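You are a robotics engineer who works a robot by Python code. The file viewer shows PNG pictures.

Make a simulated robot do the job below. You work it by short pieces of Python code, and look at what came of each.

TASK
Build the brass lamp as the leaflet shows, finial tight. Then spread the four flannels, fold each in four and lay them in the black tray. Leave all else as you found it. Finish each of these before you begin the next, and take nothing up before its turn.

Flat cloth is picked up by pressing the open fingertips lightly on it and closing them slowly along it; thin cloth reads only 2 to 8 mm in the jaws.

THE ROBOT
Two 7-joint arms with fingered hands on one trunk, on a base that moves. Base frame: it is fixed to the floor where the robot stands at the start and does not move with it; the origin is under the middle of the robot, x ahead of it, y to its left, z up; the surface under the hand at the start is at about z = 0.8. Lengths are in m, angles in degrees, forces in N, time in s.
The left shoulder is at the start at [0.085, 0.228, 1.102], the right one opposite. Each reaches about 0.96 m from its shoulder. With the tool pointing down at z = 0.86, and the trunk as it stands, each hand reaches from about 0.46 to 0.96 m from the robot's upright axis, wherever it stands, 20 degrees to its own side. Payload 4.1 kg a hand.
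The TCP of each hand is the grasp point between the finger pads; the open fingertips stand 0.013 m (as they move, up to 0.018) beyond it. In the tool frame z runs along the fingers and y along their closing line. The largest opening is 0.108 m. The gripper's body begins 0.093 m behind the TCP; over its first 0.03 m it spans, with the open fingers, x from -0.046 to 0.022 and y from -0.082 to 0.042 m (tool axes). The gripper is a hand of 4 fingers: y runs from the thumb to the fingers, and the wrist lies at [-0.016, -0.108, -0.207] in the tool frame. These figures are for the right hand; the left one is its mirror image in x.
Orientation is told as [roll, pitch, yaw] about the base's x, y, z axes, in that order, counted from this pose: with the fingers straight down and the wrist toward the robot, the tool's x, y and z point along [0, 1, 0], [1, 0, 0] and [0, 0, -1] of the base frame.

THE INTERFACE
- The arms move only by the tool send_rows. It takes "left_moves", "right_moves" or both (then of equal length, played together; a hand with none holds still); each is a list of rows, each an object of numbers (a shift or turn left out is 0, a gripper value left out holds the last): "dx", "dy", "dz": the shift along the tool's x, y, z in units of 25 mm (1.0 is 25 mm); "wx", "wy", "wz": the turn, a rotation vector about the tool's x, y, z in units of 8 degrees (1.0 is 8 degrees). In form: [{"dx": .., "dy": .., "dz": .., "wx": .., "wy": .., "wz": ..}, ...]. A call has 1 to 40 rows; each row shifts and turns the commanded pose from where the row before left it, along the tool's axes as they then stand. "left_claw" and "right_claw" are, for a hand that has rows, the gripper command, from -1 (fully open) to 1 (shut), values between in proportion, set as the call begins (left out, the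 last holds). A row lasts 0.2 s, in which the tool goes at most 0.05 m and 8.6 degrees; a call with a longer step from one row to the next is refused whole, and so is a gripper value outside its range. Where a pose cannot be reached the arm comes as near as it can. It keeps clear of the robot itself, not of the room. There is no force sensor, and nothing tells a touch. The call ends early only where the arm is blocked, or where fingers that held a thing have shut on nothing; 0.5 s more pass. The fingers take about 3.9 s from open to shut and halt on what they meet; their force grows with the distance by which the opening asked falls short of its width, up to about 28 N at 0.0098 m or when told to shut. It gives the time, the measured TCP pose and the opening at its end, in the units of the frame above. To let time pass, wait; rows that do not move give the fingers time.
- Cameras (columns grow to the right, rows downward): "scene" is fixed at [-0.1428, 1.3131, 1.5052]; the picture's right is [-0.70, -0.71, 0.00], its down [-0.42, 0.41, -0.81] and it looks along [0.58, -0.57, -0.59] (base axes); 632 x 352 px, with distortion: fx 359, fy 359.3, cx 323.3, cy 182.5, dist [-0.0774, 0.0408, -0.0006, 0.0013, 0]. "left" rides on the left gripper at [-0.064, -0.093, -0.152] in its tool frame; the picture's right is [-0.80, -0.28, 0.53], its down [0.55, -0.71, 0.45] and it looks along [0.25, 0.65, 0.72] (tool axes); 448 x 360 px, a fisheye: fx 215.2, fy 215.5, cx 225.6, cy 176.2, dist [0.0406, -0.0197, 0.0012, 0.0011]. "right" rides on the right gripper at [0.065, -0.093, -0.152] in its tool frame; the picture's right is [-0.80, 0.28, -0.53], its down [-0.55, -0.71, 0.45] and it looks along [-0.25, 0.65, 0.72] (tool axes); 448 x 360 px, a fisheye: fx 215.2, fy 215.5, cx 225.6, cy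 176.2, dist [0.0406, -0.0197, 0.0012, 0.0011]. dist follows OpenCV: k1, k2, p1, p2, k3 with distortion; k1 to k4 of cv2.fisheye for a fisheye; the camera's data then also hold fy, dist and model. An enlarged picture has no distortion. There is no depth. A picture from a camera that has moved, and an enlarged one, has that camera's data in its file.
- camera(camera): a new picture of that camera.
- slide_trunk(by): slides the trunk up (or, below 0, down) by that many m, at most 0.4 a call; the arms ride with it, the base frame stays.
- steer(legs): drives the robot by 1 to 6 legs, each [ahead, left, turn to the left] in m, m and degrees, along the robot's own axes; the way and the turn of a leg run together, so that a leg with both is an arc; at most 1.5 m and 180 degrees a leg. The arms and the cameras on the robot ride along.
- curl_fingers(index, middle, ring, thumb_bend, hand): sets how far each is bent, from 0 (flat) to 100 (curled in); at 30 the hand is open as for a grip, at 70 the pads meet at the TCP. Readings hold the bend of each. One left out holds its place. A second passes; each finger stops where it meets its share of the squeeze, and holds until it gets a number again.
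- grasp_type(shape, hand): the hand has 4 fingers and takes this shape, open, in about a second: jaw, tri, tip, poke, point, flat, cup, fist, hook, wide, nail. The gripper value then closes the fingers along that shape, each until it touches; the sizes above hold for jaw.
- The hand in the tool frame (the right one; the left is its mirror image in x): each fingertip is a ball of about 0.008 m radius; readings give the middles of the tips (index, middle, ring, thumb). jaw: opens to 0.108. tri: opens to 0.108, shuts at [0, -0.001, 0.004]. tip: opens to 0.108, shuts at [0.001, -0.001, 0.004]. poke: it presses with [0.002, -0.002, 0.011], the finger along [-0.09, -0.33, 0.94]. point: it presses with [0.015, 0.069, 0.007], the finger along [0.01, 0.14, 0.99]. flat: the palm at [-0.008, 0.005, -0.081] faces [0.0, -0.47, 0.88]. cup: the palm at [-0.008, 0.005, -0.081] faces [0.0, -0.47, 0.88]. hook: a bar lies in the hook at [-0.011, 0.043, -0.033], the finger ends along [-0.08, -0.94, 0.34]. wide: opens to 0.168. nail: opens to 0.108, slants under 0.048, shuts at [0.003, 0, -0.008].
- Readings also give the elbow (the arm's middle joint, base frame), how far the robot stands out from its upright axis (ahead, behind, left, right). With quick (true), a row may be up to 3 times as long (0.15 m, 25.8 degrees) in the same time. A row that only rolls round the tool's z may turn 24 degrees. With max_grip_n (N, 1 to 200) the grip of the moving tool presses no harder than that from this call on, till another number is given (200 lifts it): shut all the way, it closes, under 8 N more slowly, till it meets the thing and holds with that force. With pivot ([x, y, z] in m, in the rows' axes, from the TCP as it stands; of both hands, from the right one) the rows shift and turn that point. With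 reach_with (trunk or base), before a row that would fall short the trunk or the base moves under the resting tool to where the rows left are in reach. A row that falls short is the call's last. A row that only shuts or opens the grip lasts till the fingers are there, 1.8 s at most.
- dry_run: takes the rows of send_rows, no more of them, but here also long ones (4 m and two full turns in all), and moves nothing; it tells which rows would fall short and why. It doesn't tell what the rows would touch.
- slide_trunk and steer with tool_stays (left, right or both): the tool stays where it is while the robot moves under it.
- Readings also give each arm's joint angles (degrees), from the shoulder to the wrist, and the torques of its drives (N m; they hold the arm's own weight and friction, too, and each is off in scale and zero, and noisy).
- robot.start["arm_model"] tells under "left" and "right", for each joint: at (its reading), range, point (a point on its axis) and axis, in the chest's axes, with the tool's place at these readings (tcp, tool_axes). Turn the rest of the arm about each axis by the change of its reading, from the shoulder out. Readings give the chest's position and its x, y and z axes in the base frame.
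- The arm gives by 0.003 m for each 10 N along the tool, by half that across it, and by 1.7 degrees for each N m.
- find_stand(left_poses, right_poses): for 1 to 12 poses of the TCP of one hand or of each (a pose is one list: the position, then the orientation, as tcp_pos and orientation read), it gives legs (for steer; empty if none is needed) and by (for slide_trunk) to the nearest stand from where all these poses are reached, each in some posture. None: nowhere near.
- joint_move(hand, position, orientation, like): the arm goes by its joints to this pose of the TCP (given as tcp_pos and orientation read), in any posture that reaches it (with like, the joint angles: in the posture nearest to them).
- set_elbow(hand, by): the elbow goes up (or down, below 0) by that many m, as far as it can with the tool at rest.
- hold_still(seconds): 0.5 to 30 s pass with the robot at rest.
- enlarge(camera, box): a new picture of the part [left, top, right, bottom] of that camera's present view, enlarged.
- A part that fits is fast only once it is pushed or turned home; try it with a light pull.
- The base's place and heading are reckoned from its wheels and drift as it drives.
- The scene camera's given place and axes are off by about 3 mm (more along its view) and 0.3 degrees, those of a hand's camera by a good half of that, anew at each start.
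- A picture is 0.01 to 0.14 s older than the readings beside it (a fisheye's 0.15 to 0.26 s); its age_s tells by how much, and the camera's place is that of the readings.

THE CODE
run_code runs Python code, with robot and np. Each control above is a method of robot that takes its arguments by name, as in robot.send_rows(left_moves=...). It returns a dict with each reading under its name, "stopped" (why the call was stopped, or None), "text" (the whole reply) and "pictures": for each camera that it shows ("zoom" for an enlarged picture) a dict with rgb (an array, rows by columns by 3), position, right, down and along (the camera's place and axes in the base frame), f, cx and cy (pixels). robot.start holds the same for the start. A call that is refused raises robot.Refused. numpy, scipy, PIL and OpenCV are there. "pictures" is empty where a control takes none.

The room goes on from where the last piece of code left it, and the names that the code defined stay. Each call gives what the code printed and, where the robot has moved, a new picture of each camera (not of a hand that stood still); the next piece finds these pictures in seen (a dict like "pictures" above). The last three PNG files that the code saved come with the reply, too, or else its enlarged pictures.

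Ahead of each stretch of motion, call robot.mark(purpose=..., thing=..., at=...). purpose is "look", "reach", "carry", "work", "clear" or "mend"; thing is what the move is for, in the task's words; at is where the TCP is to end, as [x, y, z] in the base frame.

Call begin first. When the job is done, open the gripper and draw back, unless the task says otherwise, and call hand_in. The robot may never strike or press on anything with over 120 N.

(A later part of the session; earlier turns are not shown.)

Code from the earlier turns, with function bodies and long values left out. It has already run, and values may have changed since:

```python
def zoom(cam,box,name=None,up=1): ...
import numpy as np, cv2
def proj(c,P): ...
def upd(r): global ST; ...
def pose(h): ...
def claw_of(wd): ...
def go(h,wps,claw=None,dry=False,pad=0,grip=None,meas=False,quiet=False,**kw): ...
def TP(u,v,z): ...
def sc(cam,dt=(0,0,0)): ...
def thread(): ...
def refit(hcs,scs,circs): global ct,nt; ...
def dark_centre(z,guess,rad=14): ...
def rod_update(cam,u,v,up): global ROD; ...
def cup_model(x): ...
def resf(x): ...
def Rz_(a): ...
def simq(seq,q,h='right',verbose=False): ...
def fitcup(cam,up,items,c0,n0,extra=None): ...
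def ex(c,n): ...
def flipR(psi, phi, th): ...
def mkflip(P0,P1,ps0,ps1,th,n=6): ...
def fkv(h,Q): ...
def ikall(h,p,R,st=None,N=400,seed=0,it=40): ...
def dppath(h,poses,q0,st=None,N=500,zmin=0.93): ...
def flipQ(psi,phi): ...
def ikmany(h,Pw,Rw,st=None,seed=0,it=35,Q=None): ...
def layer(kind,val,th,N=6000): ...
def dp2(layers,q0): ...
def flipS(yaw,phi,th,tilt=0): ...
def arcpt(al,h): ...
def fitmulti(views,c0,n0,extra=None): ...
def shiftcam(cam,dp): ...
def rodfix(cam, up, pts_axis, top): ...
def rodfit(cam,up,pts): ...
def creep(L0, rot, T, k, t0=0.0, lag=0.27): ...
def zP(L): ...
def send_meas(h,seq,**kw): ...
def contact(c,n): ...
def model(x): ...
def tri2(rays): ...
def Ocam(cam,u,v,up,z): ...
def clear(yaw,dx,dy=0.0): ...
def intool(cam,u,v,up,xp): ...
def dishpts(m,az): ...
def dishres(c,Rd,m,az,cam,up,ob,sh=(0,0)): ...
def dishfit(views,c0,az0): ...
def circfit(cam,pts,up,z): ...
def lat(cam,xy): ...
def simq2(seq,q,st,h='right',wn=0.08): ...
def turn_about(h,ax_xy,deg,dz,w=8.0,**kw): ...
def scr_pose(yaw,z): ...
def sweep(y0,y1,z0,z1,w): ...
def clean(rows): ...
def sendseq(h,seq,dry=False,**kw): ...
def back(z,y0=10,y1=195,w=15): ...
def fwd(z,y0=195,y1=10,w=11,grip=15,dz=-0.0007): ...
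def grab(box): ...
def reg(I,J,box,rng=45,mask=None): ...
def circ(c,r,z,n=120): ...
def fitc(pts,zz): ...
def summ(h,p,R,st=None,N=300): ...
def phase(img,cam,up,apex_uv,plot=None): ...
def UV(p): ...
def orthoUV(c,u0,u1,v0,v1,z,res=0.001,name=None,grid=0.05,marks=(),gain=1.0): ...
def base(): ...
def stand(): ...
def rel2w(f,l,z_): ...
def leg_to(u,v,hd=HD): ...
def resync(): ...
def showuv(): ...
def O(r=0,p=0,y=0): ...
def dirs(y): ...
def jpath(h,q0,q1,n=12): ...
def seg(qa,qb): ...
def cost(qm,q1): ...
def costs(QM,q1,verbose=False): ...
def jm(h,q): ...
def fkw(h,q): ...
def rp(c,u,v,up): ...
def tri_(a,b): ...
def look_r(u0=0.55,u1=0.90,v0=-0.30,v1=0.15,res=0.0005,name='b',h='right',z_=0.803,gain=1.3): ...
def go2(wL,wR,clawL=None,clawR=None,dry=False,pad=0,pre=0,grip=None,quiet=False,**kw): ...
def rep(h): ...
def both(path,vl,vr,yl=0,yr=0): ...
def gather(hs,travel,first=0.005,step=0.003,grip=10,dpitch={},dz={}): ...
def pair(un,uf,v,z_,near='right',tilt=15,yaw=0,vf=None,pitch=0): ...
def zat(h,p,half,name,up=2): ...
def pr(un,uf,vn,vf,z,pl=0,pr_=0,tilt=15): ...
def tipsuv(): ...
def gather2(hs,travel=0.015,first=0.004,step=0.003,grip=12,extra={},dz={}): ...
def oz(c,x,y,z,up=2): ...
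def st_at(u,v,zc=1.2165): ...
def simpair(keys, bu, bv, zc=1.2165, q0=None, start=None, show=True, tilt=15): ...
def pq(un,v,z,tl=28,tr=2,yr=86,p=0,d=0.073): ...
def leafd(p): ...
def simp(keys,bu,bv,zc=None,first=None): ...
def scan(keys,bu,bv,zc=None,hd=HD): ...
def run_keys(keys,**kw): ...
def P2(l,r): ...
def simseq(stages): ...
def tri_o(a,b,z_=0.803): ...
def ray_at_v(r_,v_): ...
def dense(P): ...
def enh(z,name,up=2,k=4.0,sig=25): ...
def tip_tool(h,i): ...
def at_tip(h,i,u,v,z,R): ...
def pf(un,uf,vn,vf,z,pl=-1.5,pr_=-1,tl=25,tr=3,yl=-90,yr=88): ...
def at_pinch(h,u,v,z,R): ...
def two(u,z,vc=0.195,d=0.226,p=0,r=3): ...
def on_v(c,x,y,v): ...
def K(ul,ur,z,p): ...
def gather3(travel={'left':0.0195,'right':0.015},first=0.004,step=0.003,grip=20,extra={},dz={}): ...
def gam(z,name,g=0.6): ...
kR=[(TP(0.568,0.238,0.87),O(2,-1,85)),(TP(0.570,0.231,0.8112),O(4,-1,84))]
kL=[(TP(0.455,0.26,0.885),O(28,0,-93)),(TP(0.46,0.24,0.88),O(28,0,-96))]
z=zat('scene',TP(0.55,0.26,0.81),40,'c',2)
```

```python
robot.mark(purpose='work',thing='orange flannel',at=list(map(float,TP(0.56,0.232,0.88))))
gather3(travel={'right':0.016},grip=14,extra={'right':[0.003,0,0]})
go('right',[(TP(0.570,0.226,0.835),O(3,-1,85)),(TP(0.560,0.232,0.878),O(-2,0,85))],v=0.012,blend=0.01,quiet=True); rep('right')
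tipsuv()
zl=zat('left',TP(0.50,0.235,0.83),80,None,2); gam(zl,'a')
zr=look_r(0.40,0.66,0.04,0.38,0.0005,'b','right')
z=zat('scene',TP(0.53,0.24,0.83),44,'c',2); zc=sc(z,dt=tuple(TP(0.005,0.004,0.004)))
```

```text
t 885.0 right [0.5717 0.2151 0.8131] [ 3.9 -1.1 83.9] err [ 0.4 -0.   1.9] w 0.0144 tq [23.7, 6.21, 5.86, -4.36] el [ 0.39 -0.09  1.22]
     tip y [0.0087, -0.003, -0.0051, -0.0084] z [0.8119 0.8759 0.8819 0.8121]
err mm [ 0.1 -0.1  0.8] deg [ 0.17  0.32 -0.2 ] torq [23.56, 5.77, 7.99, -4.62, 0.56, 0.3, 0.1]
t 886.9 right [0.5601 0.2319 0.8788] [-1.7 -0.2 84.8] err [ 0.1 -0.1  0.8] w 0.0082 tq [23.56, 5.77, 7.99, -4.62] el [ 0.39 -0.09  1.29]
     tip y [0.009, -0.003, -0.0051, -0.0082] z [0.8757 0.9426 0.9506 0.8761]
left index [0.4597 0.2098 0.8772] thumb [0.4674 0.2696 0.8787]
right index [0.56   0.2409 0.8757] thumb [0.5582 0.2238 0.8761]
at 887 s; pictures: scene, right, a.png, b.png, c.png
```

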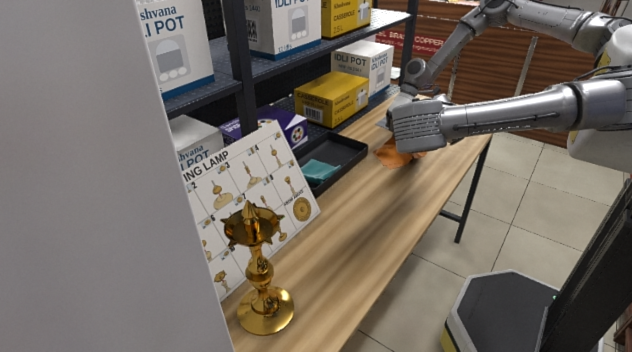

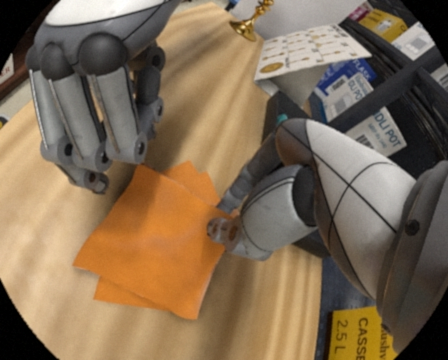

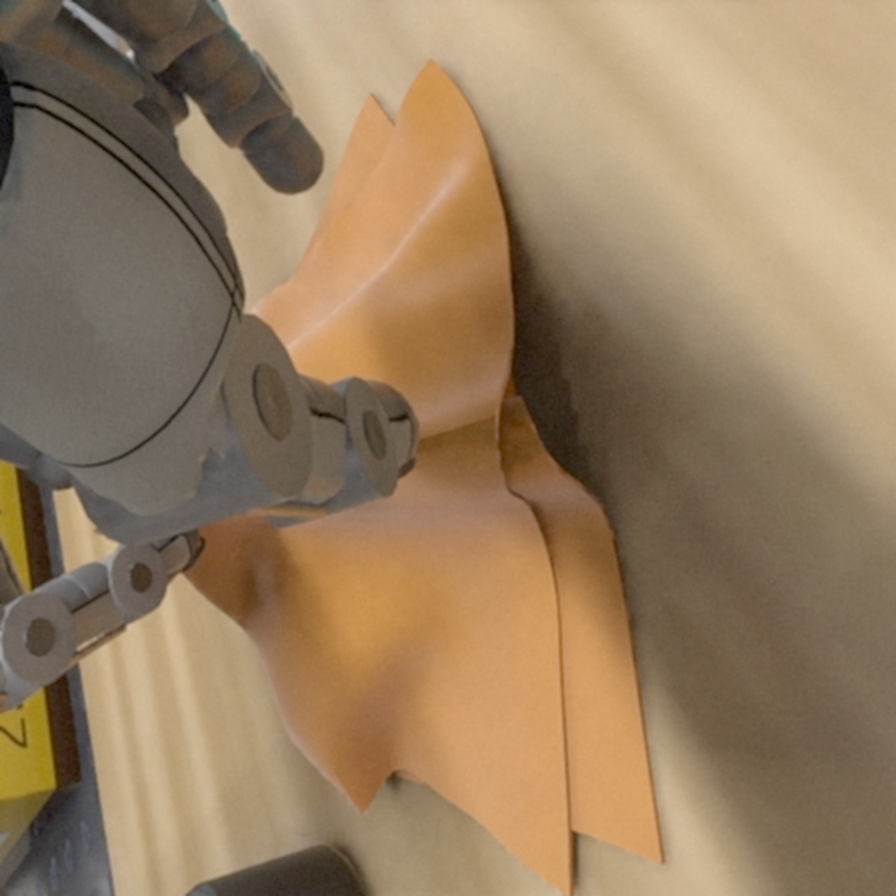

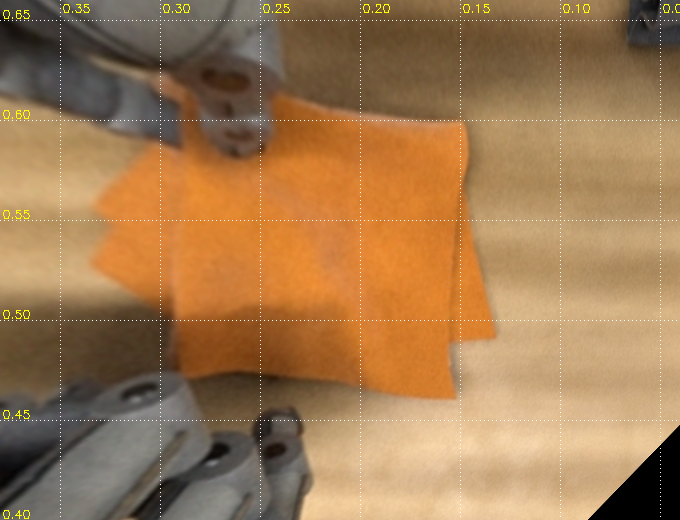

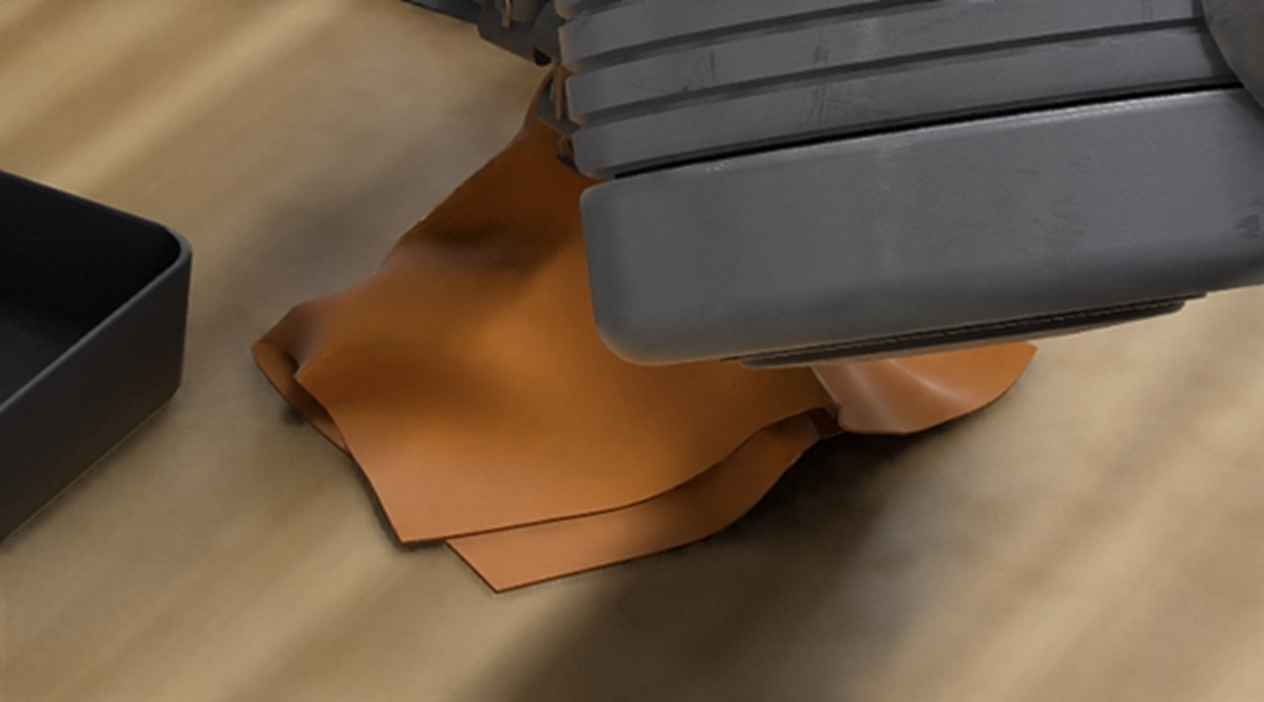

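```python
def poly3(c1,P1,c2,P2_,n=400):
    P2_=np.array(P2_,float); s=np.r_[0,np.cumsum(np.linalg.norm(np.diff(P2_,axis=0),axis=1))]; t=np.linspace(0,s[-1],n)
    Q=np.c_[np.interp(t,s,P2_[:,0]),np.interp(t,s,P2_[:,1])]; rays=[rp(c2,x,y,2) for x,y in Q]; out=[]
    for x,y in P1:
        a=rp(c1,x,y,2); d=[]
        for b in rays:
            nn=np.cross(a[1],b[1]); d.append(np.dot(b[0]-a[0],nn)/np.linalg.norm(nn))
        d=np.array(d); idx=list(np.where(d[:-1]*d[1:]<0)[0]) or [int(np.argmin(abs(d)))]
        out.append([(np.round(tri_(a,rays[i])[0],4),tri_(a,rays[i])[1],np.round(Q[i])) for i in idx])
    return out
print('corners',tri_(rp(zl,570,893,2),rp(zc,402,543,2)),tri_(rp(zl,662,862,2),rp(zc,498,591,2)),tri_(rp(zl,430,62,2),rp(zc,1035,347,2)))
print([oz(zl,x,y,0.803) for x,y in [(570,893),(662,862),(430,62),(373,95)]],[oz(zc,x,y,0.803) for x,y in [(402,543),(498,591),(1035,347)]])
zr2=zat('right',TP(0.50,0.21,0.83),90,'b',2)
```

```text
corners (array([0.5534, 0.3279, 0.8088]), np.float64(4.1)) (array([0.5243, 0.3316, 0.8084]), np.float64(3.6)) (array([0.4515, 0.1755, 0.8288]), np.float64(4.3))
[array([0.554 , 0.3286, 0.803 ]), array([0.5246, 0.3321, 0.803 ]), array([0.4635, 0.1518, 0.803 ]), array([0.4887, 0.1376, 0.803 ])] [array([0.5618, 0.3143, 0.803 ]), array([0.5316, 0.3197, 0.803 ]), array([0.4697, 0.1268, 0.803 ])]
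at 887 s; pictures: b.png
```

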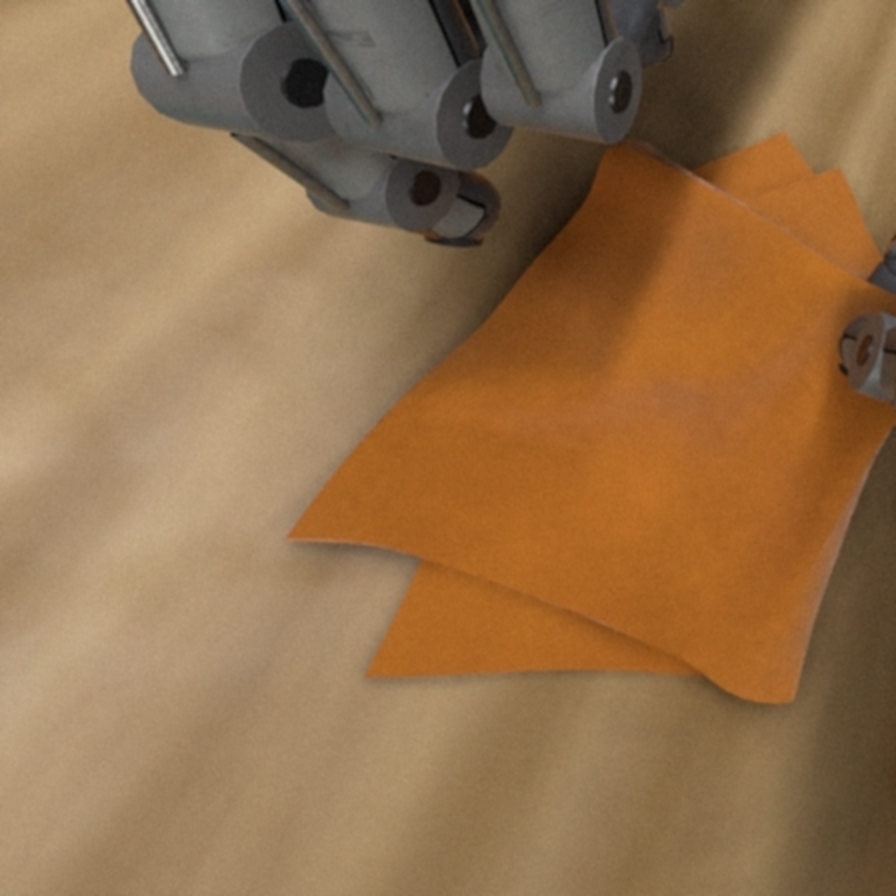

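```python
r=poly3(zr2,[(289,540),(400,405),(485,322),(540,258),(585,205),(607,150),(630,142)],zl,[(430,62),(465,105),(490,160),(505,215),(511,260),(513,350),(500,400),(498,440),(508,490),(535,515),(555,580)])
for x in r: print(x)
# recalibrate scene by table corners
d=np.mean([np.array(oz(zl,*a,0.803))-np.array(oz(zc,*b,0.803)) for a,b in [((570,893),(402,543)),((662,862),(498,591))]],0); print(d)
zc2=sc(z,dt=tuple(TP(0.005+d[0],0.004+d[1],0.004)))
r=poly3(zc2,[(498,591),(620,562),(730,527),(770,485),(808,443),(812,420)],zl,[(662,862),(630,640),(610,520),(590,492),(560,470),(540,440),(520,398)])
for x in r: print('bottom',x)
r=poly3(zc2,[(402,543),(620,505),(700,470),(740,440),(780,420),(830,405)],zl,[(570,893),(565,700),(555,580),(535,515),(508,490),(498,440),(500,400),(513,350)])
for x in r: print('top',x)
```

```text
[(array([0.4623, 0.1522, 0.8038]), np.float64(0.8), array([430.,  62.]))]
[(array([0.4644, 0.1856, 0.8026]), np.float64(0.0), array([481., 141.]))]
[(array([0.4706, 0.2125, 0.8062]), np.float64(0.1), array([507., 227.]))]
[(array([0.4739, 0.2329, 0.8154]), np.float64(0.1), array([512., 298.]))]
[(array([0.4768, 0.25  , 0.8255]), np.float64(0.0), array([509., 367.]))]
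[(array([0.4739, 0.2628, 0.8386]), np.float64(0.1), array([499., 412.]))]
[(array([0.4783, 0.269 , 0.8392]), np.float64(0.0), array([500., 452.]))]
[-0.0074  0.0134  0.    ]
bottom [(array([0.5255, 0.3302, 0.801 ]), np.float64(0.0), array([660., 850.]))]
bottom [(array([0.5062, 0.3007, 0.8016]), np.float64(0.0), array([632., 651.])), (array([0.5262, 0.2513, 0.7674]), np.float64(0.1), array([570., 478.]))]
bottom [(array([0.486 , 0.282 , 0.8103]), np.float64(0.1), array([610., 520.]))]
bottom [(array([0.4674, 0.3086, 0.8435]), np.float64(0.0), array([629., 633.])), (array([0.4794, 0.2759, 0.8221]), np.float64(0.0), array([574., 480.]))]
bottom [(array([0.4508, 0.333 , 0.8742]), np.float64(0.0), array([655., 814.])), (array([0.4783, 0.2572, 0.8256]), np.float64(0.0), array([521., 399.]))]
bottom [(array([0.4481, 0.3372, 0.8818]), np.float64(1.7), array([662., 862.]))]
top [(array([0.5539, 0.3286, 0.8034]), np.float64(0.3), array([570., 893.]))]
top [(array([0.5126, 0.2905, 0.8111]), np.float64(0.0), array([559., 623.])), (array([0.5258, 0.258 , 0.7892]), np.float64(0.1), array([526., 507.])), (array([0.5406, 0.2216, 0.7647]), np.float64(0.0), array([499., 414.]))]
top [(array([0.4905, 0.2964, 0.833 ]), np.float64(0.0), array([558., 616.])), (array([0.5007, 0.2702, 0.8157]), np.float64(0.0), array([527., 508.])), (array([0.5132, 0.2379, 0.7946]), np.float64(0.0), array([499., 412.]))]
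top [(array([0.4749, 0.3137, 0.8563]), np.float64(0.0), array([565., 702.])), (array([0.4911, 0.2708, 0.8286]), np.float64(0.1), array([510., 491.])), (array([0.492 , 0.2687, 0.8273]), np.float64(0.0), array([507., 484.]))]
top [(array([0.4639, 0.3184, 0.8684]), np.float64(0.0), array([566., 720.]))]
top [(array([0.4536, 0.3147, 0.8746]), np.float64(0.0), array([562., 667.])), (array([0.4641, 0.2855, 0.8562]), np.float64(0.0), array([516., 497.])), (array([0.4695, 0.2705, 0.8469]), np.float64(0.0), array([498., 435.]))]
at 887 s; pictures: none, as the robot has not moved
```

```python
RB=O(44,0,-112)
pB=at_pinch('left',0.513,0.252,0.8275,RB)[0]
wp=[(pB-RB[:,2]*0.04+np.array([0,0,0.004]),RB),(pB,RB)]
print(UV(pB))
go('left',wp,dry=True,v=0.015,blend=0.01)
robot.mark(purpose='reach',thing='orange flannel',at=list(map(float,pB)))
go('left',wp,v=0.015,blend=0.01,claw=claw_of(0.046),quiet=True); rep('left'); tipsuv()
zl=zat('left',TP(0.505,0.255,0.825),70,None,2); gam(zl,'a')
zr2=zat('right',TP(0.50,0.23,0.83),80,'b',2)
z=zat('scene',TP(0.53,0.25,0.83),40,'c',2)
```

```text
[0.5097 0.2512 0.8304]
8 rows: every row is in reach
left fingertips at the last pose, as now bent (base frame): [[0.45, 0.314, 0.828], [0.426, 0.353, 0.874], [0.433, 0.356, 0.893], [0.464, 0.373, 0.831]]
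err mm [0.6 0.6 0.5] deg [0.02 0.1  0.1 ] torq [19.53, 8.13, 9.54, 3.61, -0.42, 0.72, 0.0]
t 889.0 left [0.5104 0.2516 0.8309] [  43.9    0.  -111.9] err [0.7 0.4 0.5] w 0.0441 tq [19.53, 8.13, 9.54, 3.61] el [0.3  0.69 1.12]
     tip y [0.03, -0.0046, -0.0083, -0.0303] z [0.8285 0.8737 0.8929 0.8304]
left index [0.502  0.2227 0.8285] thumb [0.5255 0.2782 0.8304]
right index [0.5603 0.241  0.8754] thumb [0.5585 0.2238 0.876 ]
at 889 s; pictures: scene, left, a.png, b.png, c.png
```

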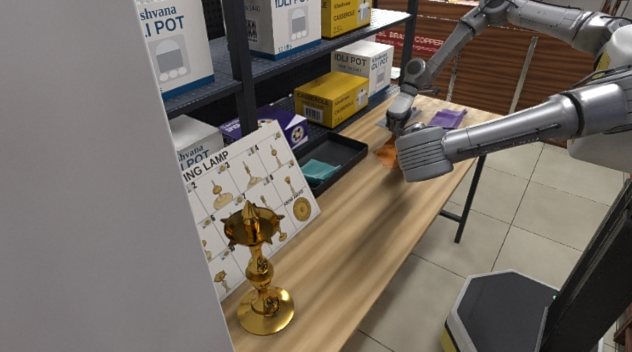

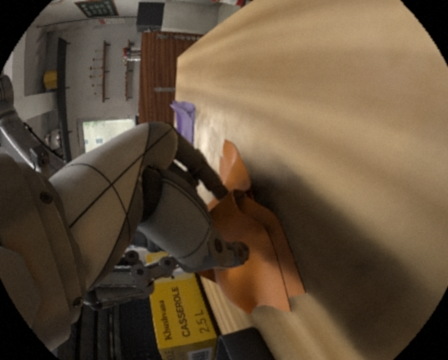

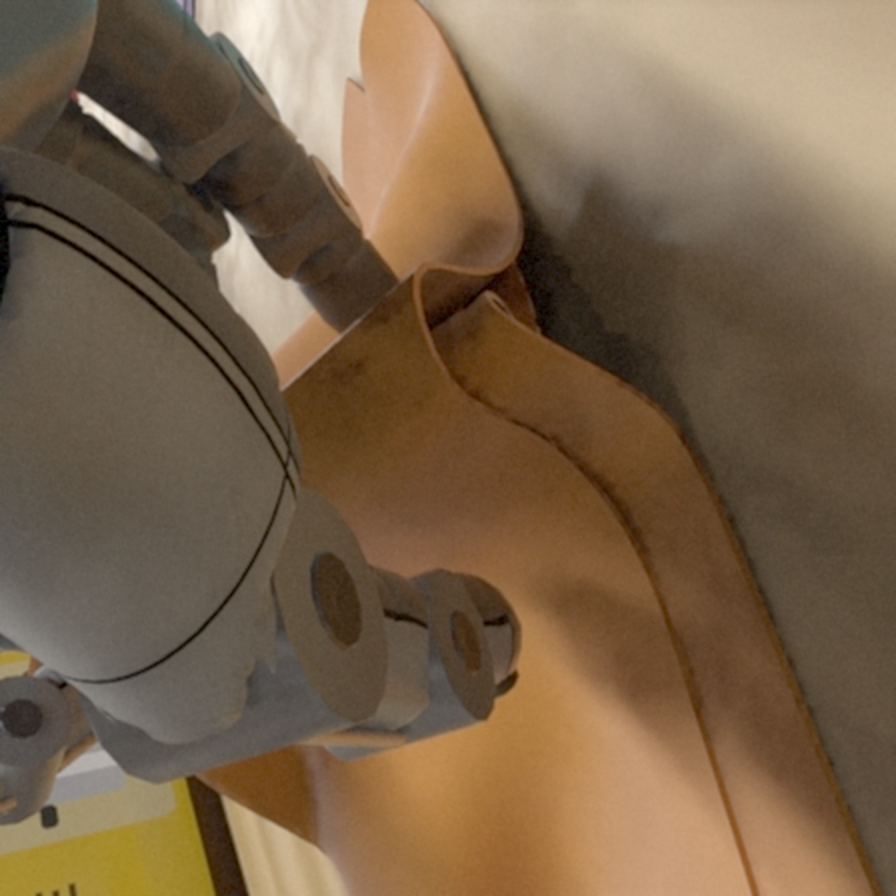

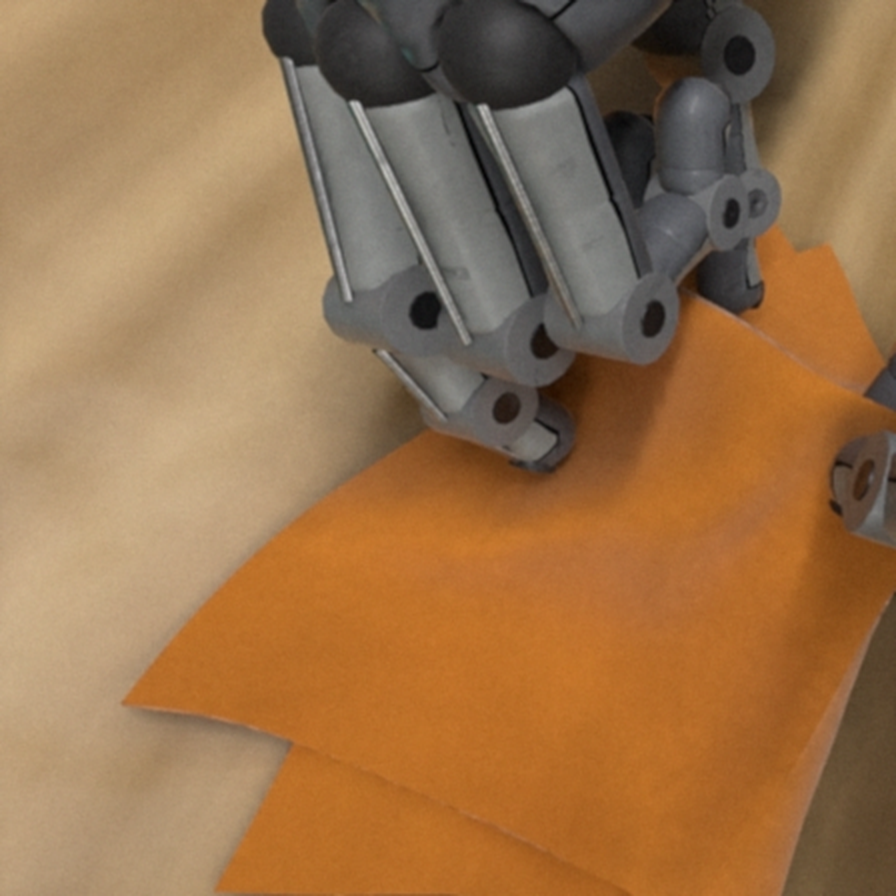

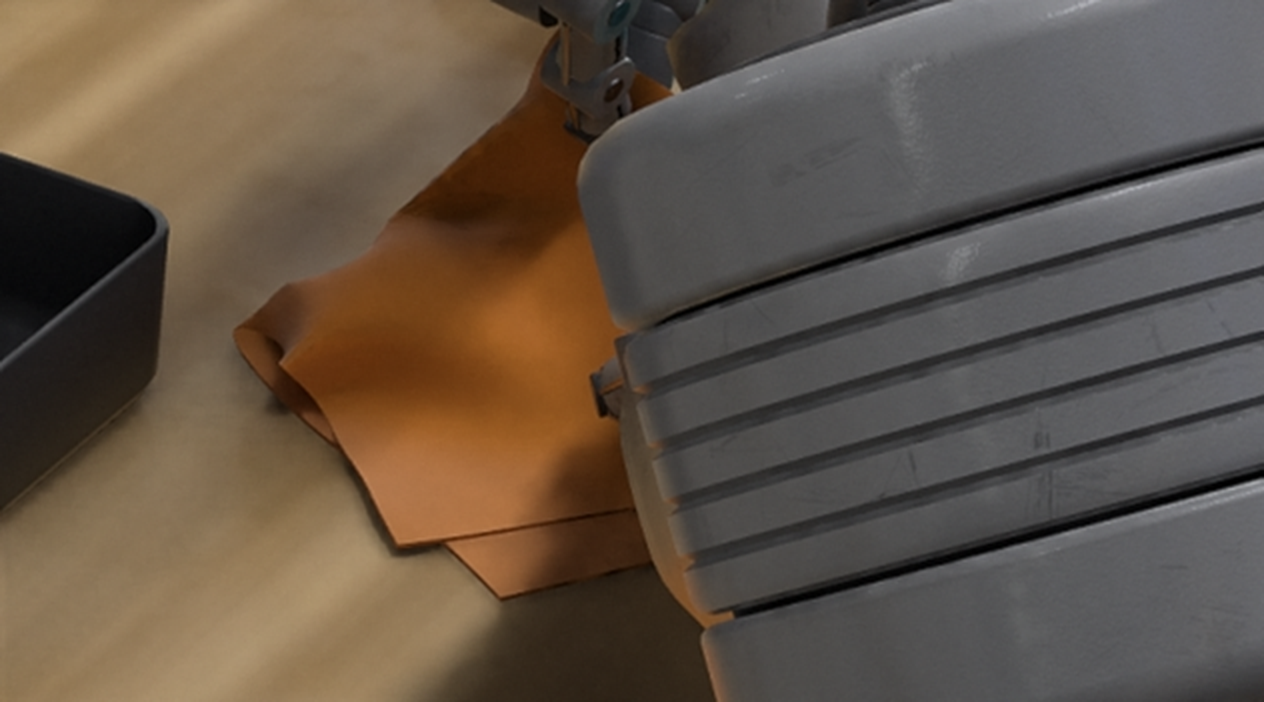

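```python
pB2=pB+np.array([0,0,-0.005])+TP(0.002,0.001,0)
robot.mark(purpose='work',thing='orange flannel',at=list(map(float,pB2)))
go('left',[(pB2,RB)],v=0.002,claw=1,grip=14,pad=4,quiet=True); rep('left'); tipsuv()
zl=zat('left',TP(0.505,0.255,0.825),70,None,2); gam(zl,'a')
zr2=zat('right',TP(0.50,0.23,0.83),80,'b',2)
```

```text
err mm [0.6 0.3 0.6] deg [0.02 0.1  0.1 ] torq [18.19, 9.2, 8.84, 3.93, -0.38, 0.69, -0.01]
t 893.5 left [0.5124 0.2524 0.826 ] [  43.9    0.  -111.9] err [0.7 0.2 0.6] w 0.0 tq [18.19, 9.2, 8.84, 3.93] el [0.3  0.69 1.12]
     tip y [0.0077, -0.0019, -0.0052, -0.0077] z [0.8189 0.8782 0.897  0.8222]
left index [0.5107 0.2447 0.8189] thumb [0.5179 0.2585 0.8222]
right index [0.5602 0.2409 0.8751] thumb [0.5588 0.2243 0.8767]
at 893 s; pictures: scene, left, a.png, b.png
```

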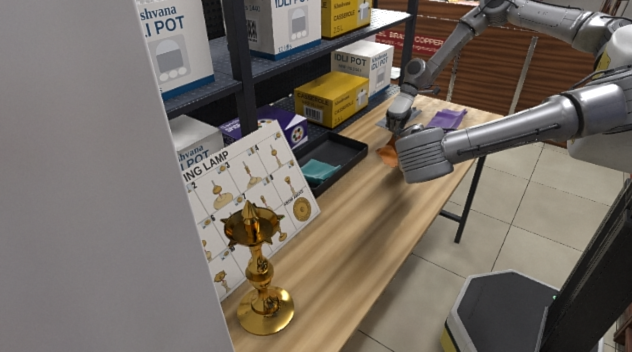

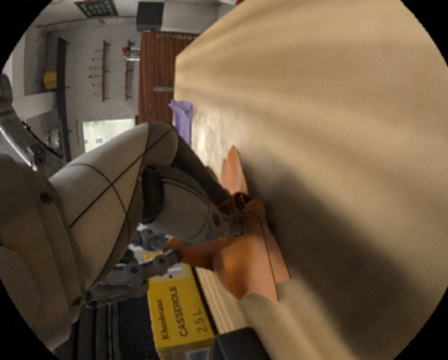

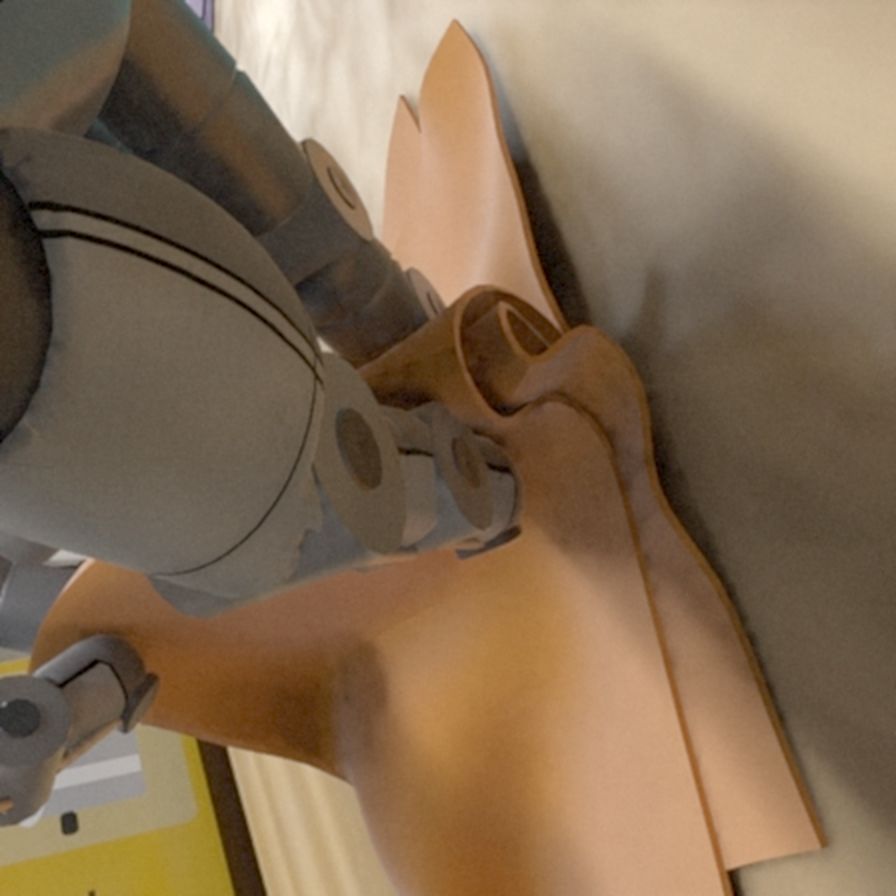

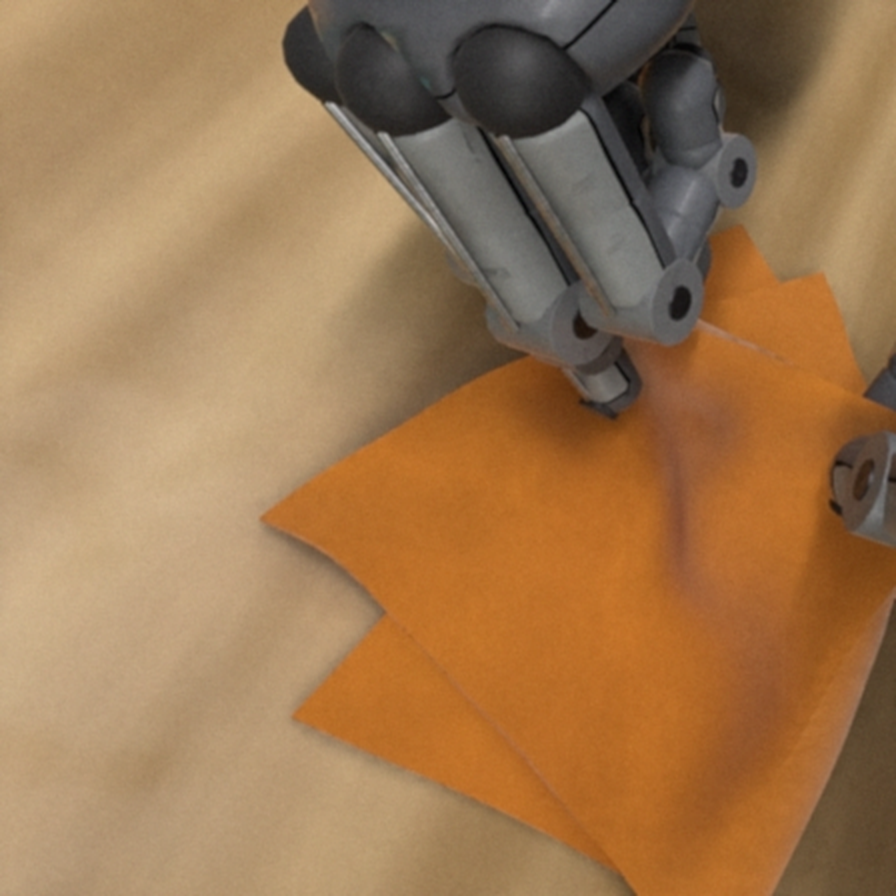

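```python
def PB(un,vn,zn,tl,yl,uf,vf,zf,tr,yr,p=0): return at_pinch('left',un,vn,zn,O(tl,p,yl)),at_pinch('right',uf,vf,zf,O(tr,-p,yr))
keys=[PB(0.497,0.244,0.857,35,-103,0.56,0.232,0.884,-2,85),PB(0.49,0.234,0.90,27,-92,0.56,0.232,0.918,-2,86),PB(0.49,0.233,0.935,25,-90,0.56,0.232,0.953,-1,86)]
if run_keys(keys,v=0.014,w=4,blend=0.01,dry=True):
    robot.mark(purpose='work',thing='orange flannel',at=list(map(float,keys[-1][0][0])))
    run_keys(keys,v=0.014,w=4,blend=0.01)
    tipsuv()
    zl=zat('left',TP(0.49,0.235,0.89),90,None,2); gam(zl,'a')
    zr2=zat('right',TP(0.51,0.22,0.89),100,'b',2)
    z=zat('scene',TP(0.53,0.235,0.87),48,'c',2)
```

```text
11 rows: every row is in reach
t 896.2 left [0.4893 0.2309 0.9387] [ 24.9   0.  -89.8] err [ 1.  -0.1  0.1] w 0.0 tq [20.3, 7.07, 9.88, 2.99] el [0.34 0.66 1.23]
     tip y [0.0077, -0.0019, -0.0052, -0.0077] z [0.9316 1.0002 1.0153 0.9342]
t 896.2 right [0.5603 0.2334 0.9574] [-1.   0.2 85.9] err [ 0.3 -0.6  0.4] w 0.0082 tq [24.64, 6.7, 7.73, -5.62] el [ 0.37 -0.09  1.35]
     tip y [0.009, -0.003, -0.0051, -0.0076] z [0.9543 1.0212 1.0289 0.9558]
left index [0.4882 0.2232 0.9316] thumb [0.4907 0.2386 0.9342]
right index [0.56   0.2424 0.9543] thumb [0.559  0.2258 0.9558]
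at 897 s; pictures: scene, right, left, a.png, b.png, c.png
```

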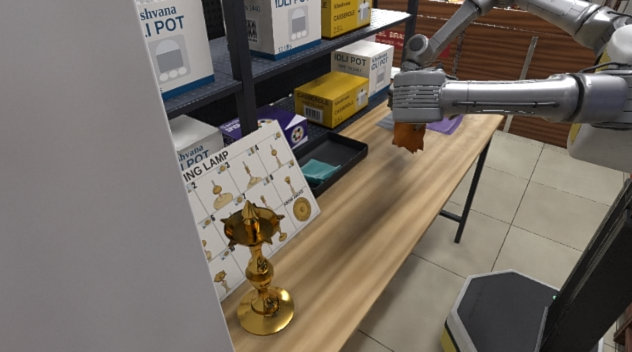

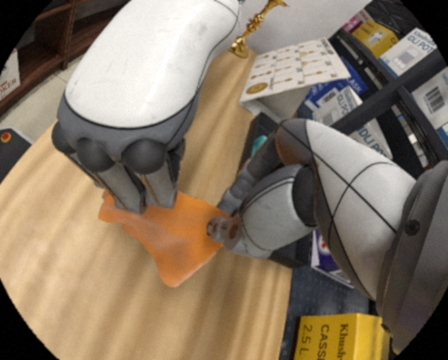

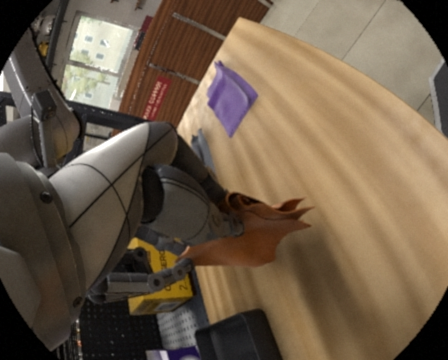

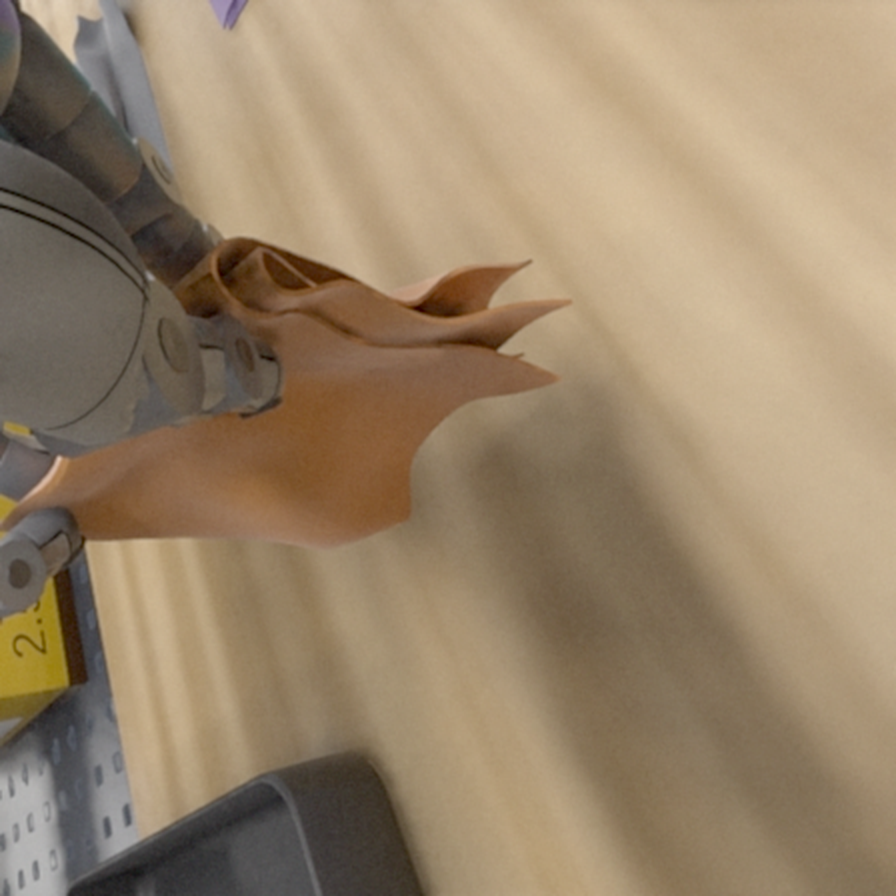

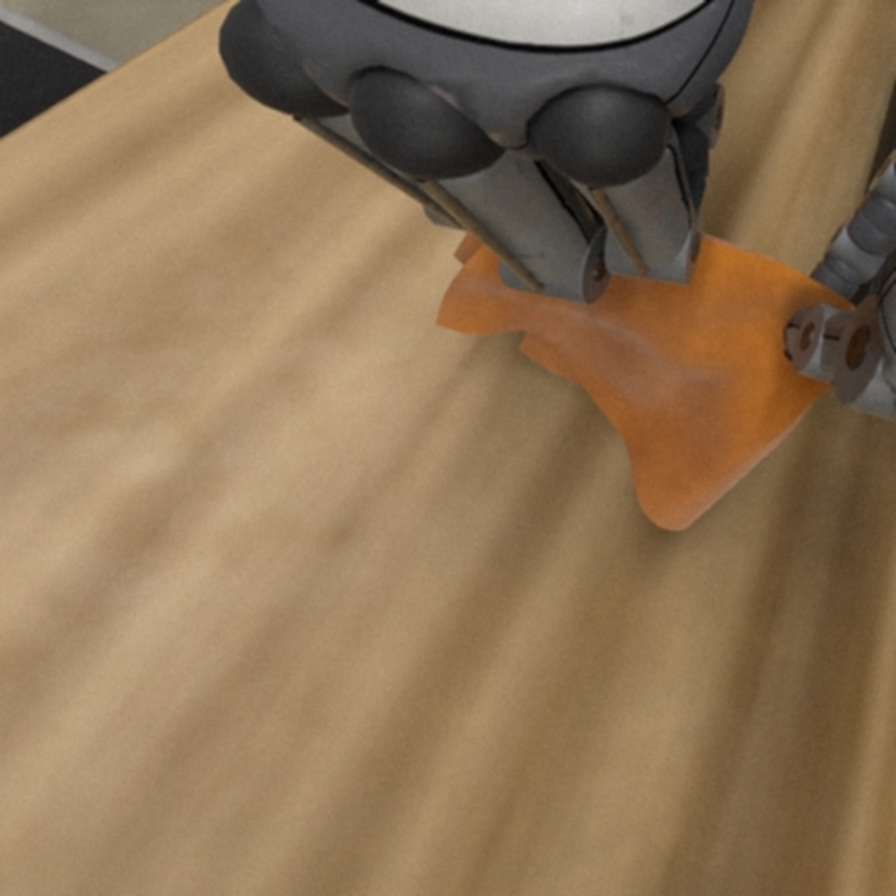

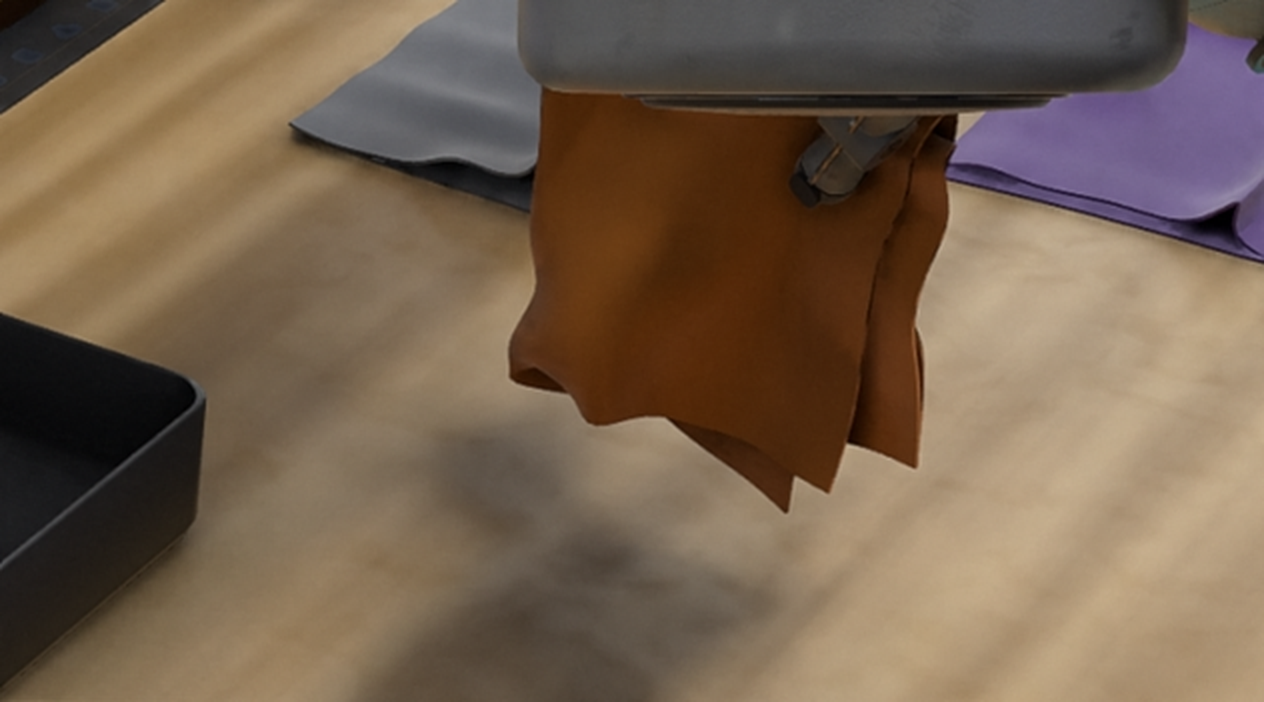

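```python
def LY(v,zm,un=0.70,d=0.07,dz=0.009,tl=28,tr=-4,p=0,yr=86): return PB(un,v,zm-dz,tl,-90,un+d,v,zm+dz,tr,yr,p)
lay=[LY(0.255,0.932),LY(0.295,0.92),LY(0.335,0.905),LY(0.375,0.884),LY(0.405,0.858),LY(0.424,0.834,p=-8)]
simseq([(0.085,0.225,lay)])
robot.mark(purpose='carry',thing='orange flannel',at=list(map(float,TP(0.655,0.23,0.94))))
upd(robot.steer(legs=[leg_to(0.085,0.225)])); resync(); showuv(); tipsuv()
zl=zat('left',TP(0.66,0.235,0.89),90,None,2); gam(zl,'a')
z=zat('scene',TP(0.72,0.2,1.0),90,'c',2)
```

```text
base 0.085 0.225
   left [0.698 0.253 0.926] e 0.000 m 21 q [ 74.  52. -92. 119.  39. -32.   9.] el [0.5  0.67 1.21] wr [0.62 0.36 1.12]
   left [0.698 0.293 0.914] e 0.000 m 24 q [ 70.  57. -90. 120.  41. -30.   2.] el [0.48 0.7  1.2 ] wr [0.62 0.4  1.1 ]
   left [0.698 0.333 0.9  ] e 0.000 m 24 q [ 66.  61. -88. 120.  44. -28.  -4.] el [0.45 0.72 1.19] wr [0.62 0.44 1.09]
   left [0.698 0.373 0.878] e 0.000 m 24 q [ 62.  64. -87. 119.  48. -24. -12.] el [0.43 0.74 1.18] wr [0.62 0.48 1.07]
   left [0.698 0.403 0.852] e 0.000 m 26 q [ 58.  66. -87. 116.  50. -21. -18.] el [0.41 0.76 1.17] wr [0.62 0.51 1.04]
   left [0.698 0.422 0.829] e 0.000 m 29 q [ 57.  67. -91. 112.  60.  -7. -27.] el [0.4  0.76 1.17] wr [0.62 0.56 1.  ]
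   right [0.77  0.257 0.945] e 0.000 m 19 q [  98.   32. -122.   72.  -11.   30.   99.] el [ 0.56 -0.07  1.3 ] wr [0.76 0.15 1.15]
   right [0.77  0.297 0.933] e 0.000 m 27 q [  94.   28. -115.   65.  -22.   32.  108.] el [ 0.56 -0.05  1.27] wr [0.76 0.19 1.14]
   right [0.77  0.337 0.918] e 0.000 m 33 q [  91.   22. -110.   58.  -29.   35.  113.] el [ 0.56 -0.01  1.24] wr [0.76 0.23 1.13]
   right [0.77  0.377 0.897] e 0.000 m 38 q [  88.   15. -106.   49.  -35.   37.  116.] el [0.56 0.02 1.21] wr [0.76 0.27 1.1 ]
   right [0.77  0.407 0.871] e 0.000 m 32 q [  84.    9. -102.   40.  -38.   40.  115.] el [0.55 0.06 1.17] wr [0.76 0.3  1.08]
   right [0.77  0.426 0.847] e 0.000 m 18 q [  83.   -4. -104.   20.  -42.   50.  116.] el [0.52 0.13 1.14] wr [0.77 0.35 1.07]
t 899.2 base [0.0876 0.2224] 10.5 chest z 1.221
  left [0.6543 0.2226 0.9391] [ 25.    0.  -90.4] w 0.0 q [ 78  51 -95 125  36 -36  18] el [0.51 0.65 1.23]
  right [0.7253 0.2249 0.9576] [-0.8 -0.2 85.4] w 0.0082 q [ 105   38 -130   87    2   25   90] el [ 0.54 -0.1   1.35]
left index [0.6532 0.2149 0.932 ] thumb [0.6558 0.2303 0.9346]
right index [0.7251 0.234  0.9545] thumb [0.7239 0.2174 0.956 ]
at 900 s; pictures: scene, right, left, a.png, c.png
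```

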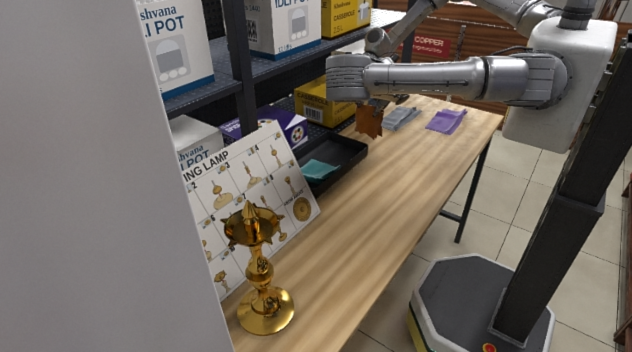

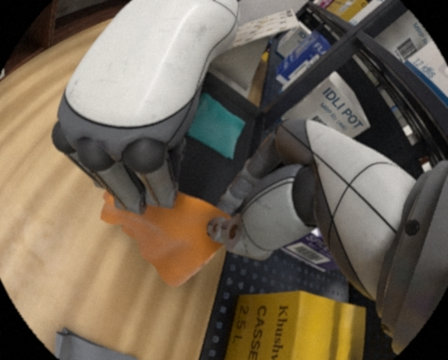

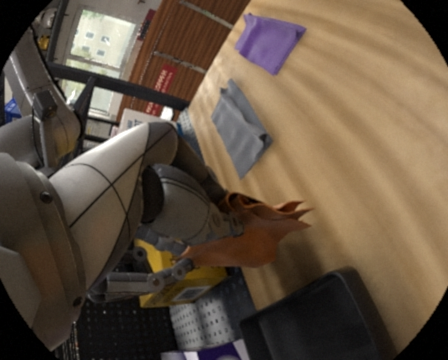

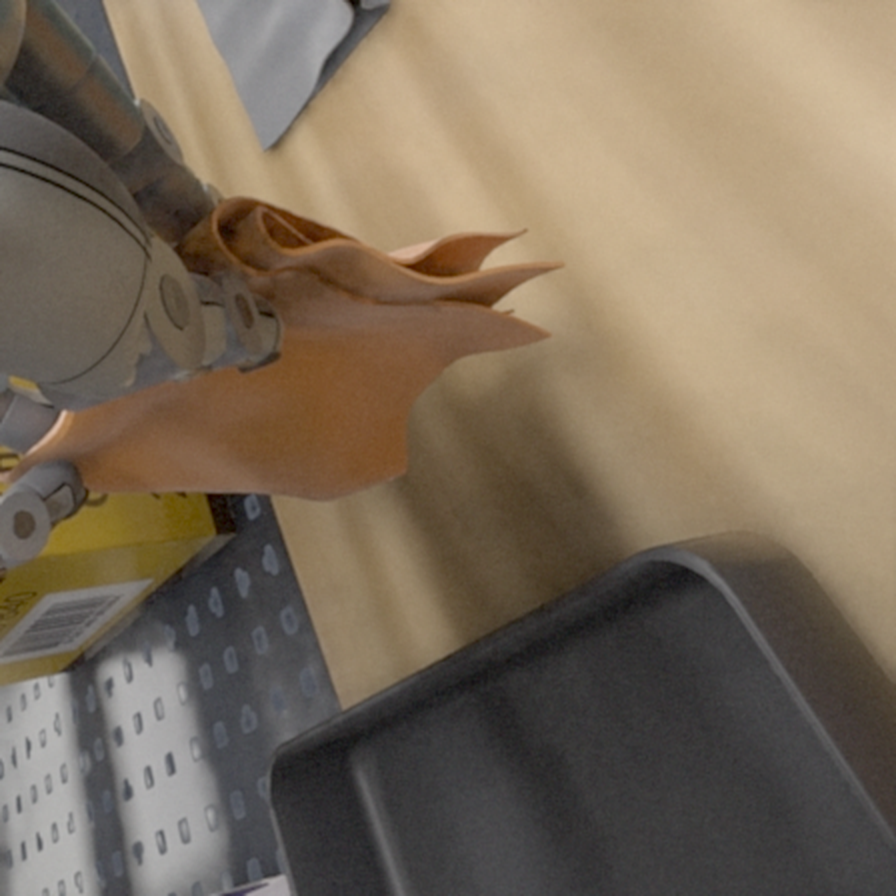

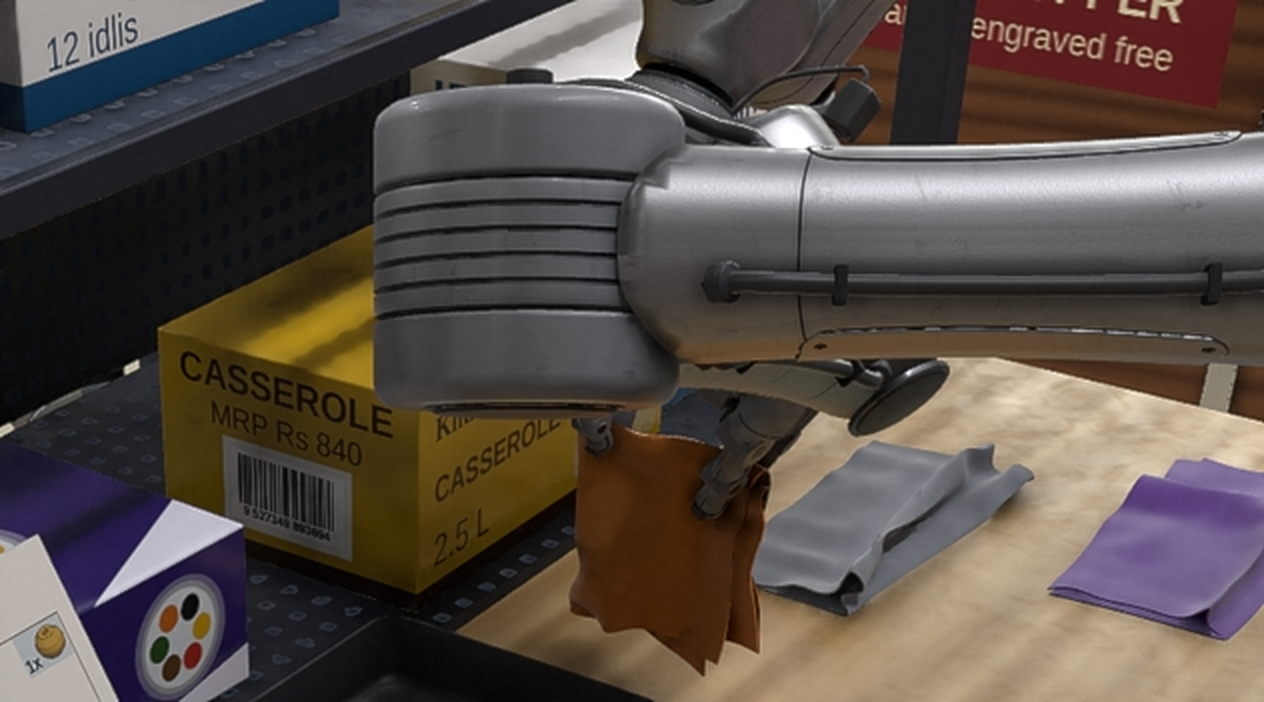

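```python
z=zoom('scene',[300,0,440,80],'c',2); zc=sc(z,dt=tuple(TP(-0.002,0.017,0.004)))
p,R=pose('right'); W=p+R@np.array([-0.016,-0.108,-0.207]); print('wrist',UV(W), np.round(proj(zc,[W,W+TP(0.05,0,0),W+TP(0.1,0,0),TP(0.838,0.12,1.167),TP(0.838,0.12,1.14)])*2))
zz=robot.camera(camera='right')['pictures']['right']; orthoUV(zz,0.58,0.88,0.22,0.68,0.84,0.0006,'b',0.05,gain=2.0)
zz=robot.camera(camera='left')['pictures']['left']; orthoUV(zz,0.58,0.88,0.22,0.68,0.84,0.0006,'a',0.05,gain=2.0)
print(run_keys(lay,v=0.02,blend=0.012,dry=True))
```

```text
wrist [0.7297 0.1155 1.1644] [[694. 388.]
 [595. 370.]
 [499. 353.]
 [478. 346.]
 [475. 408.]]
14 rows: every row is in reach
True
at 900 s; pictures: scene, c.png, b.png, a.png
```

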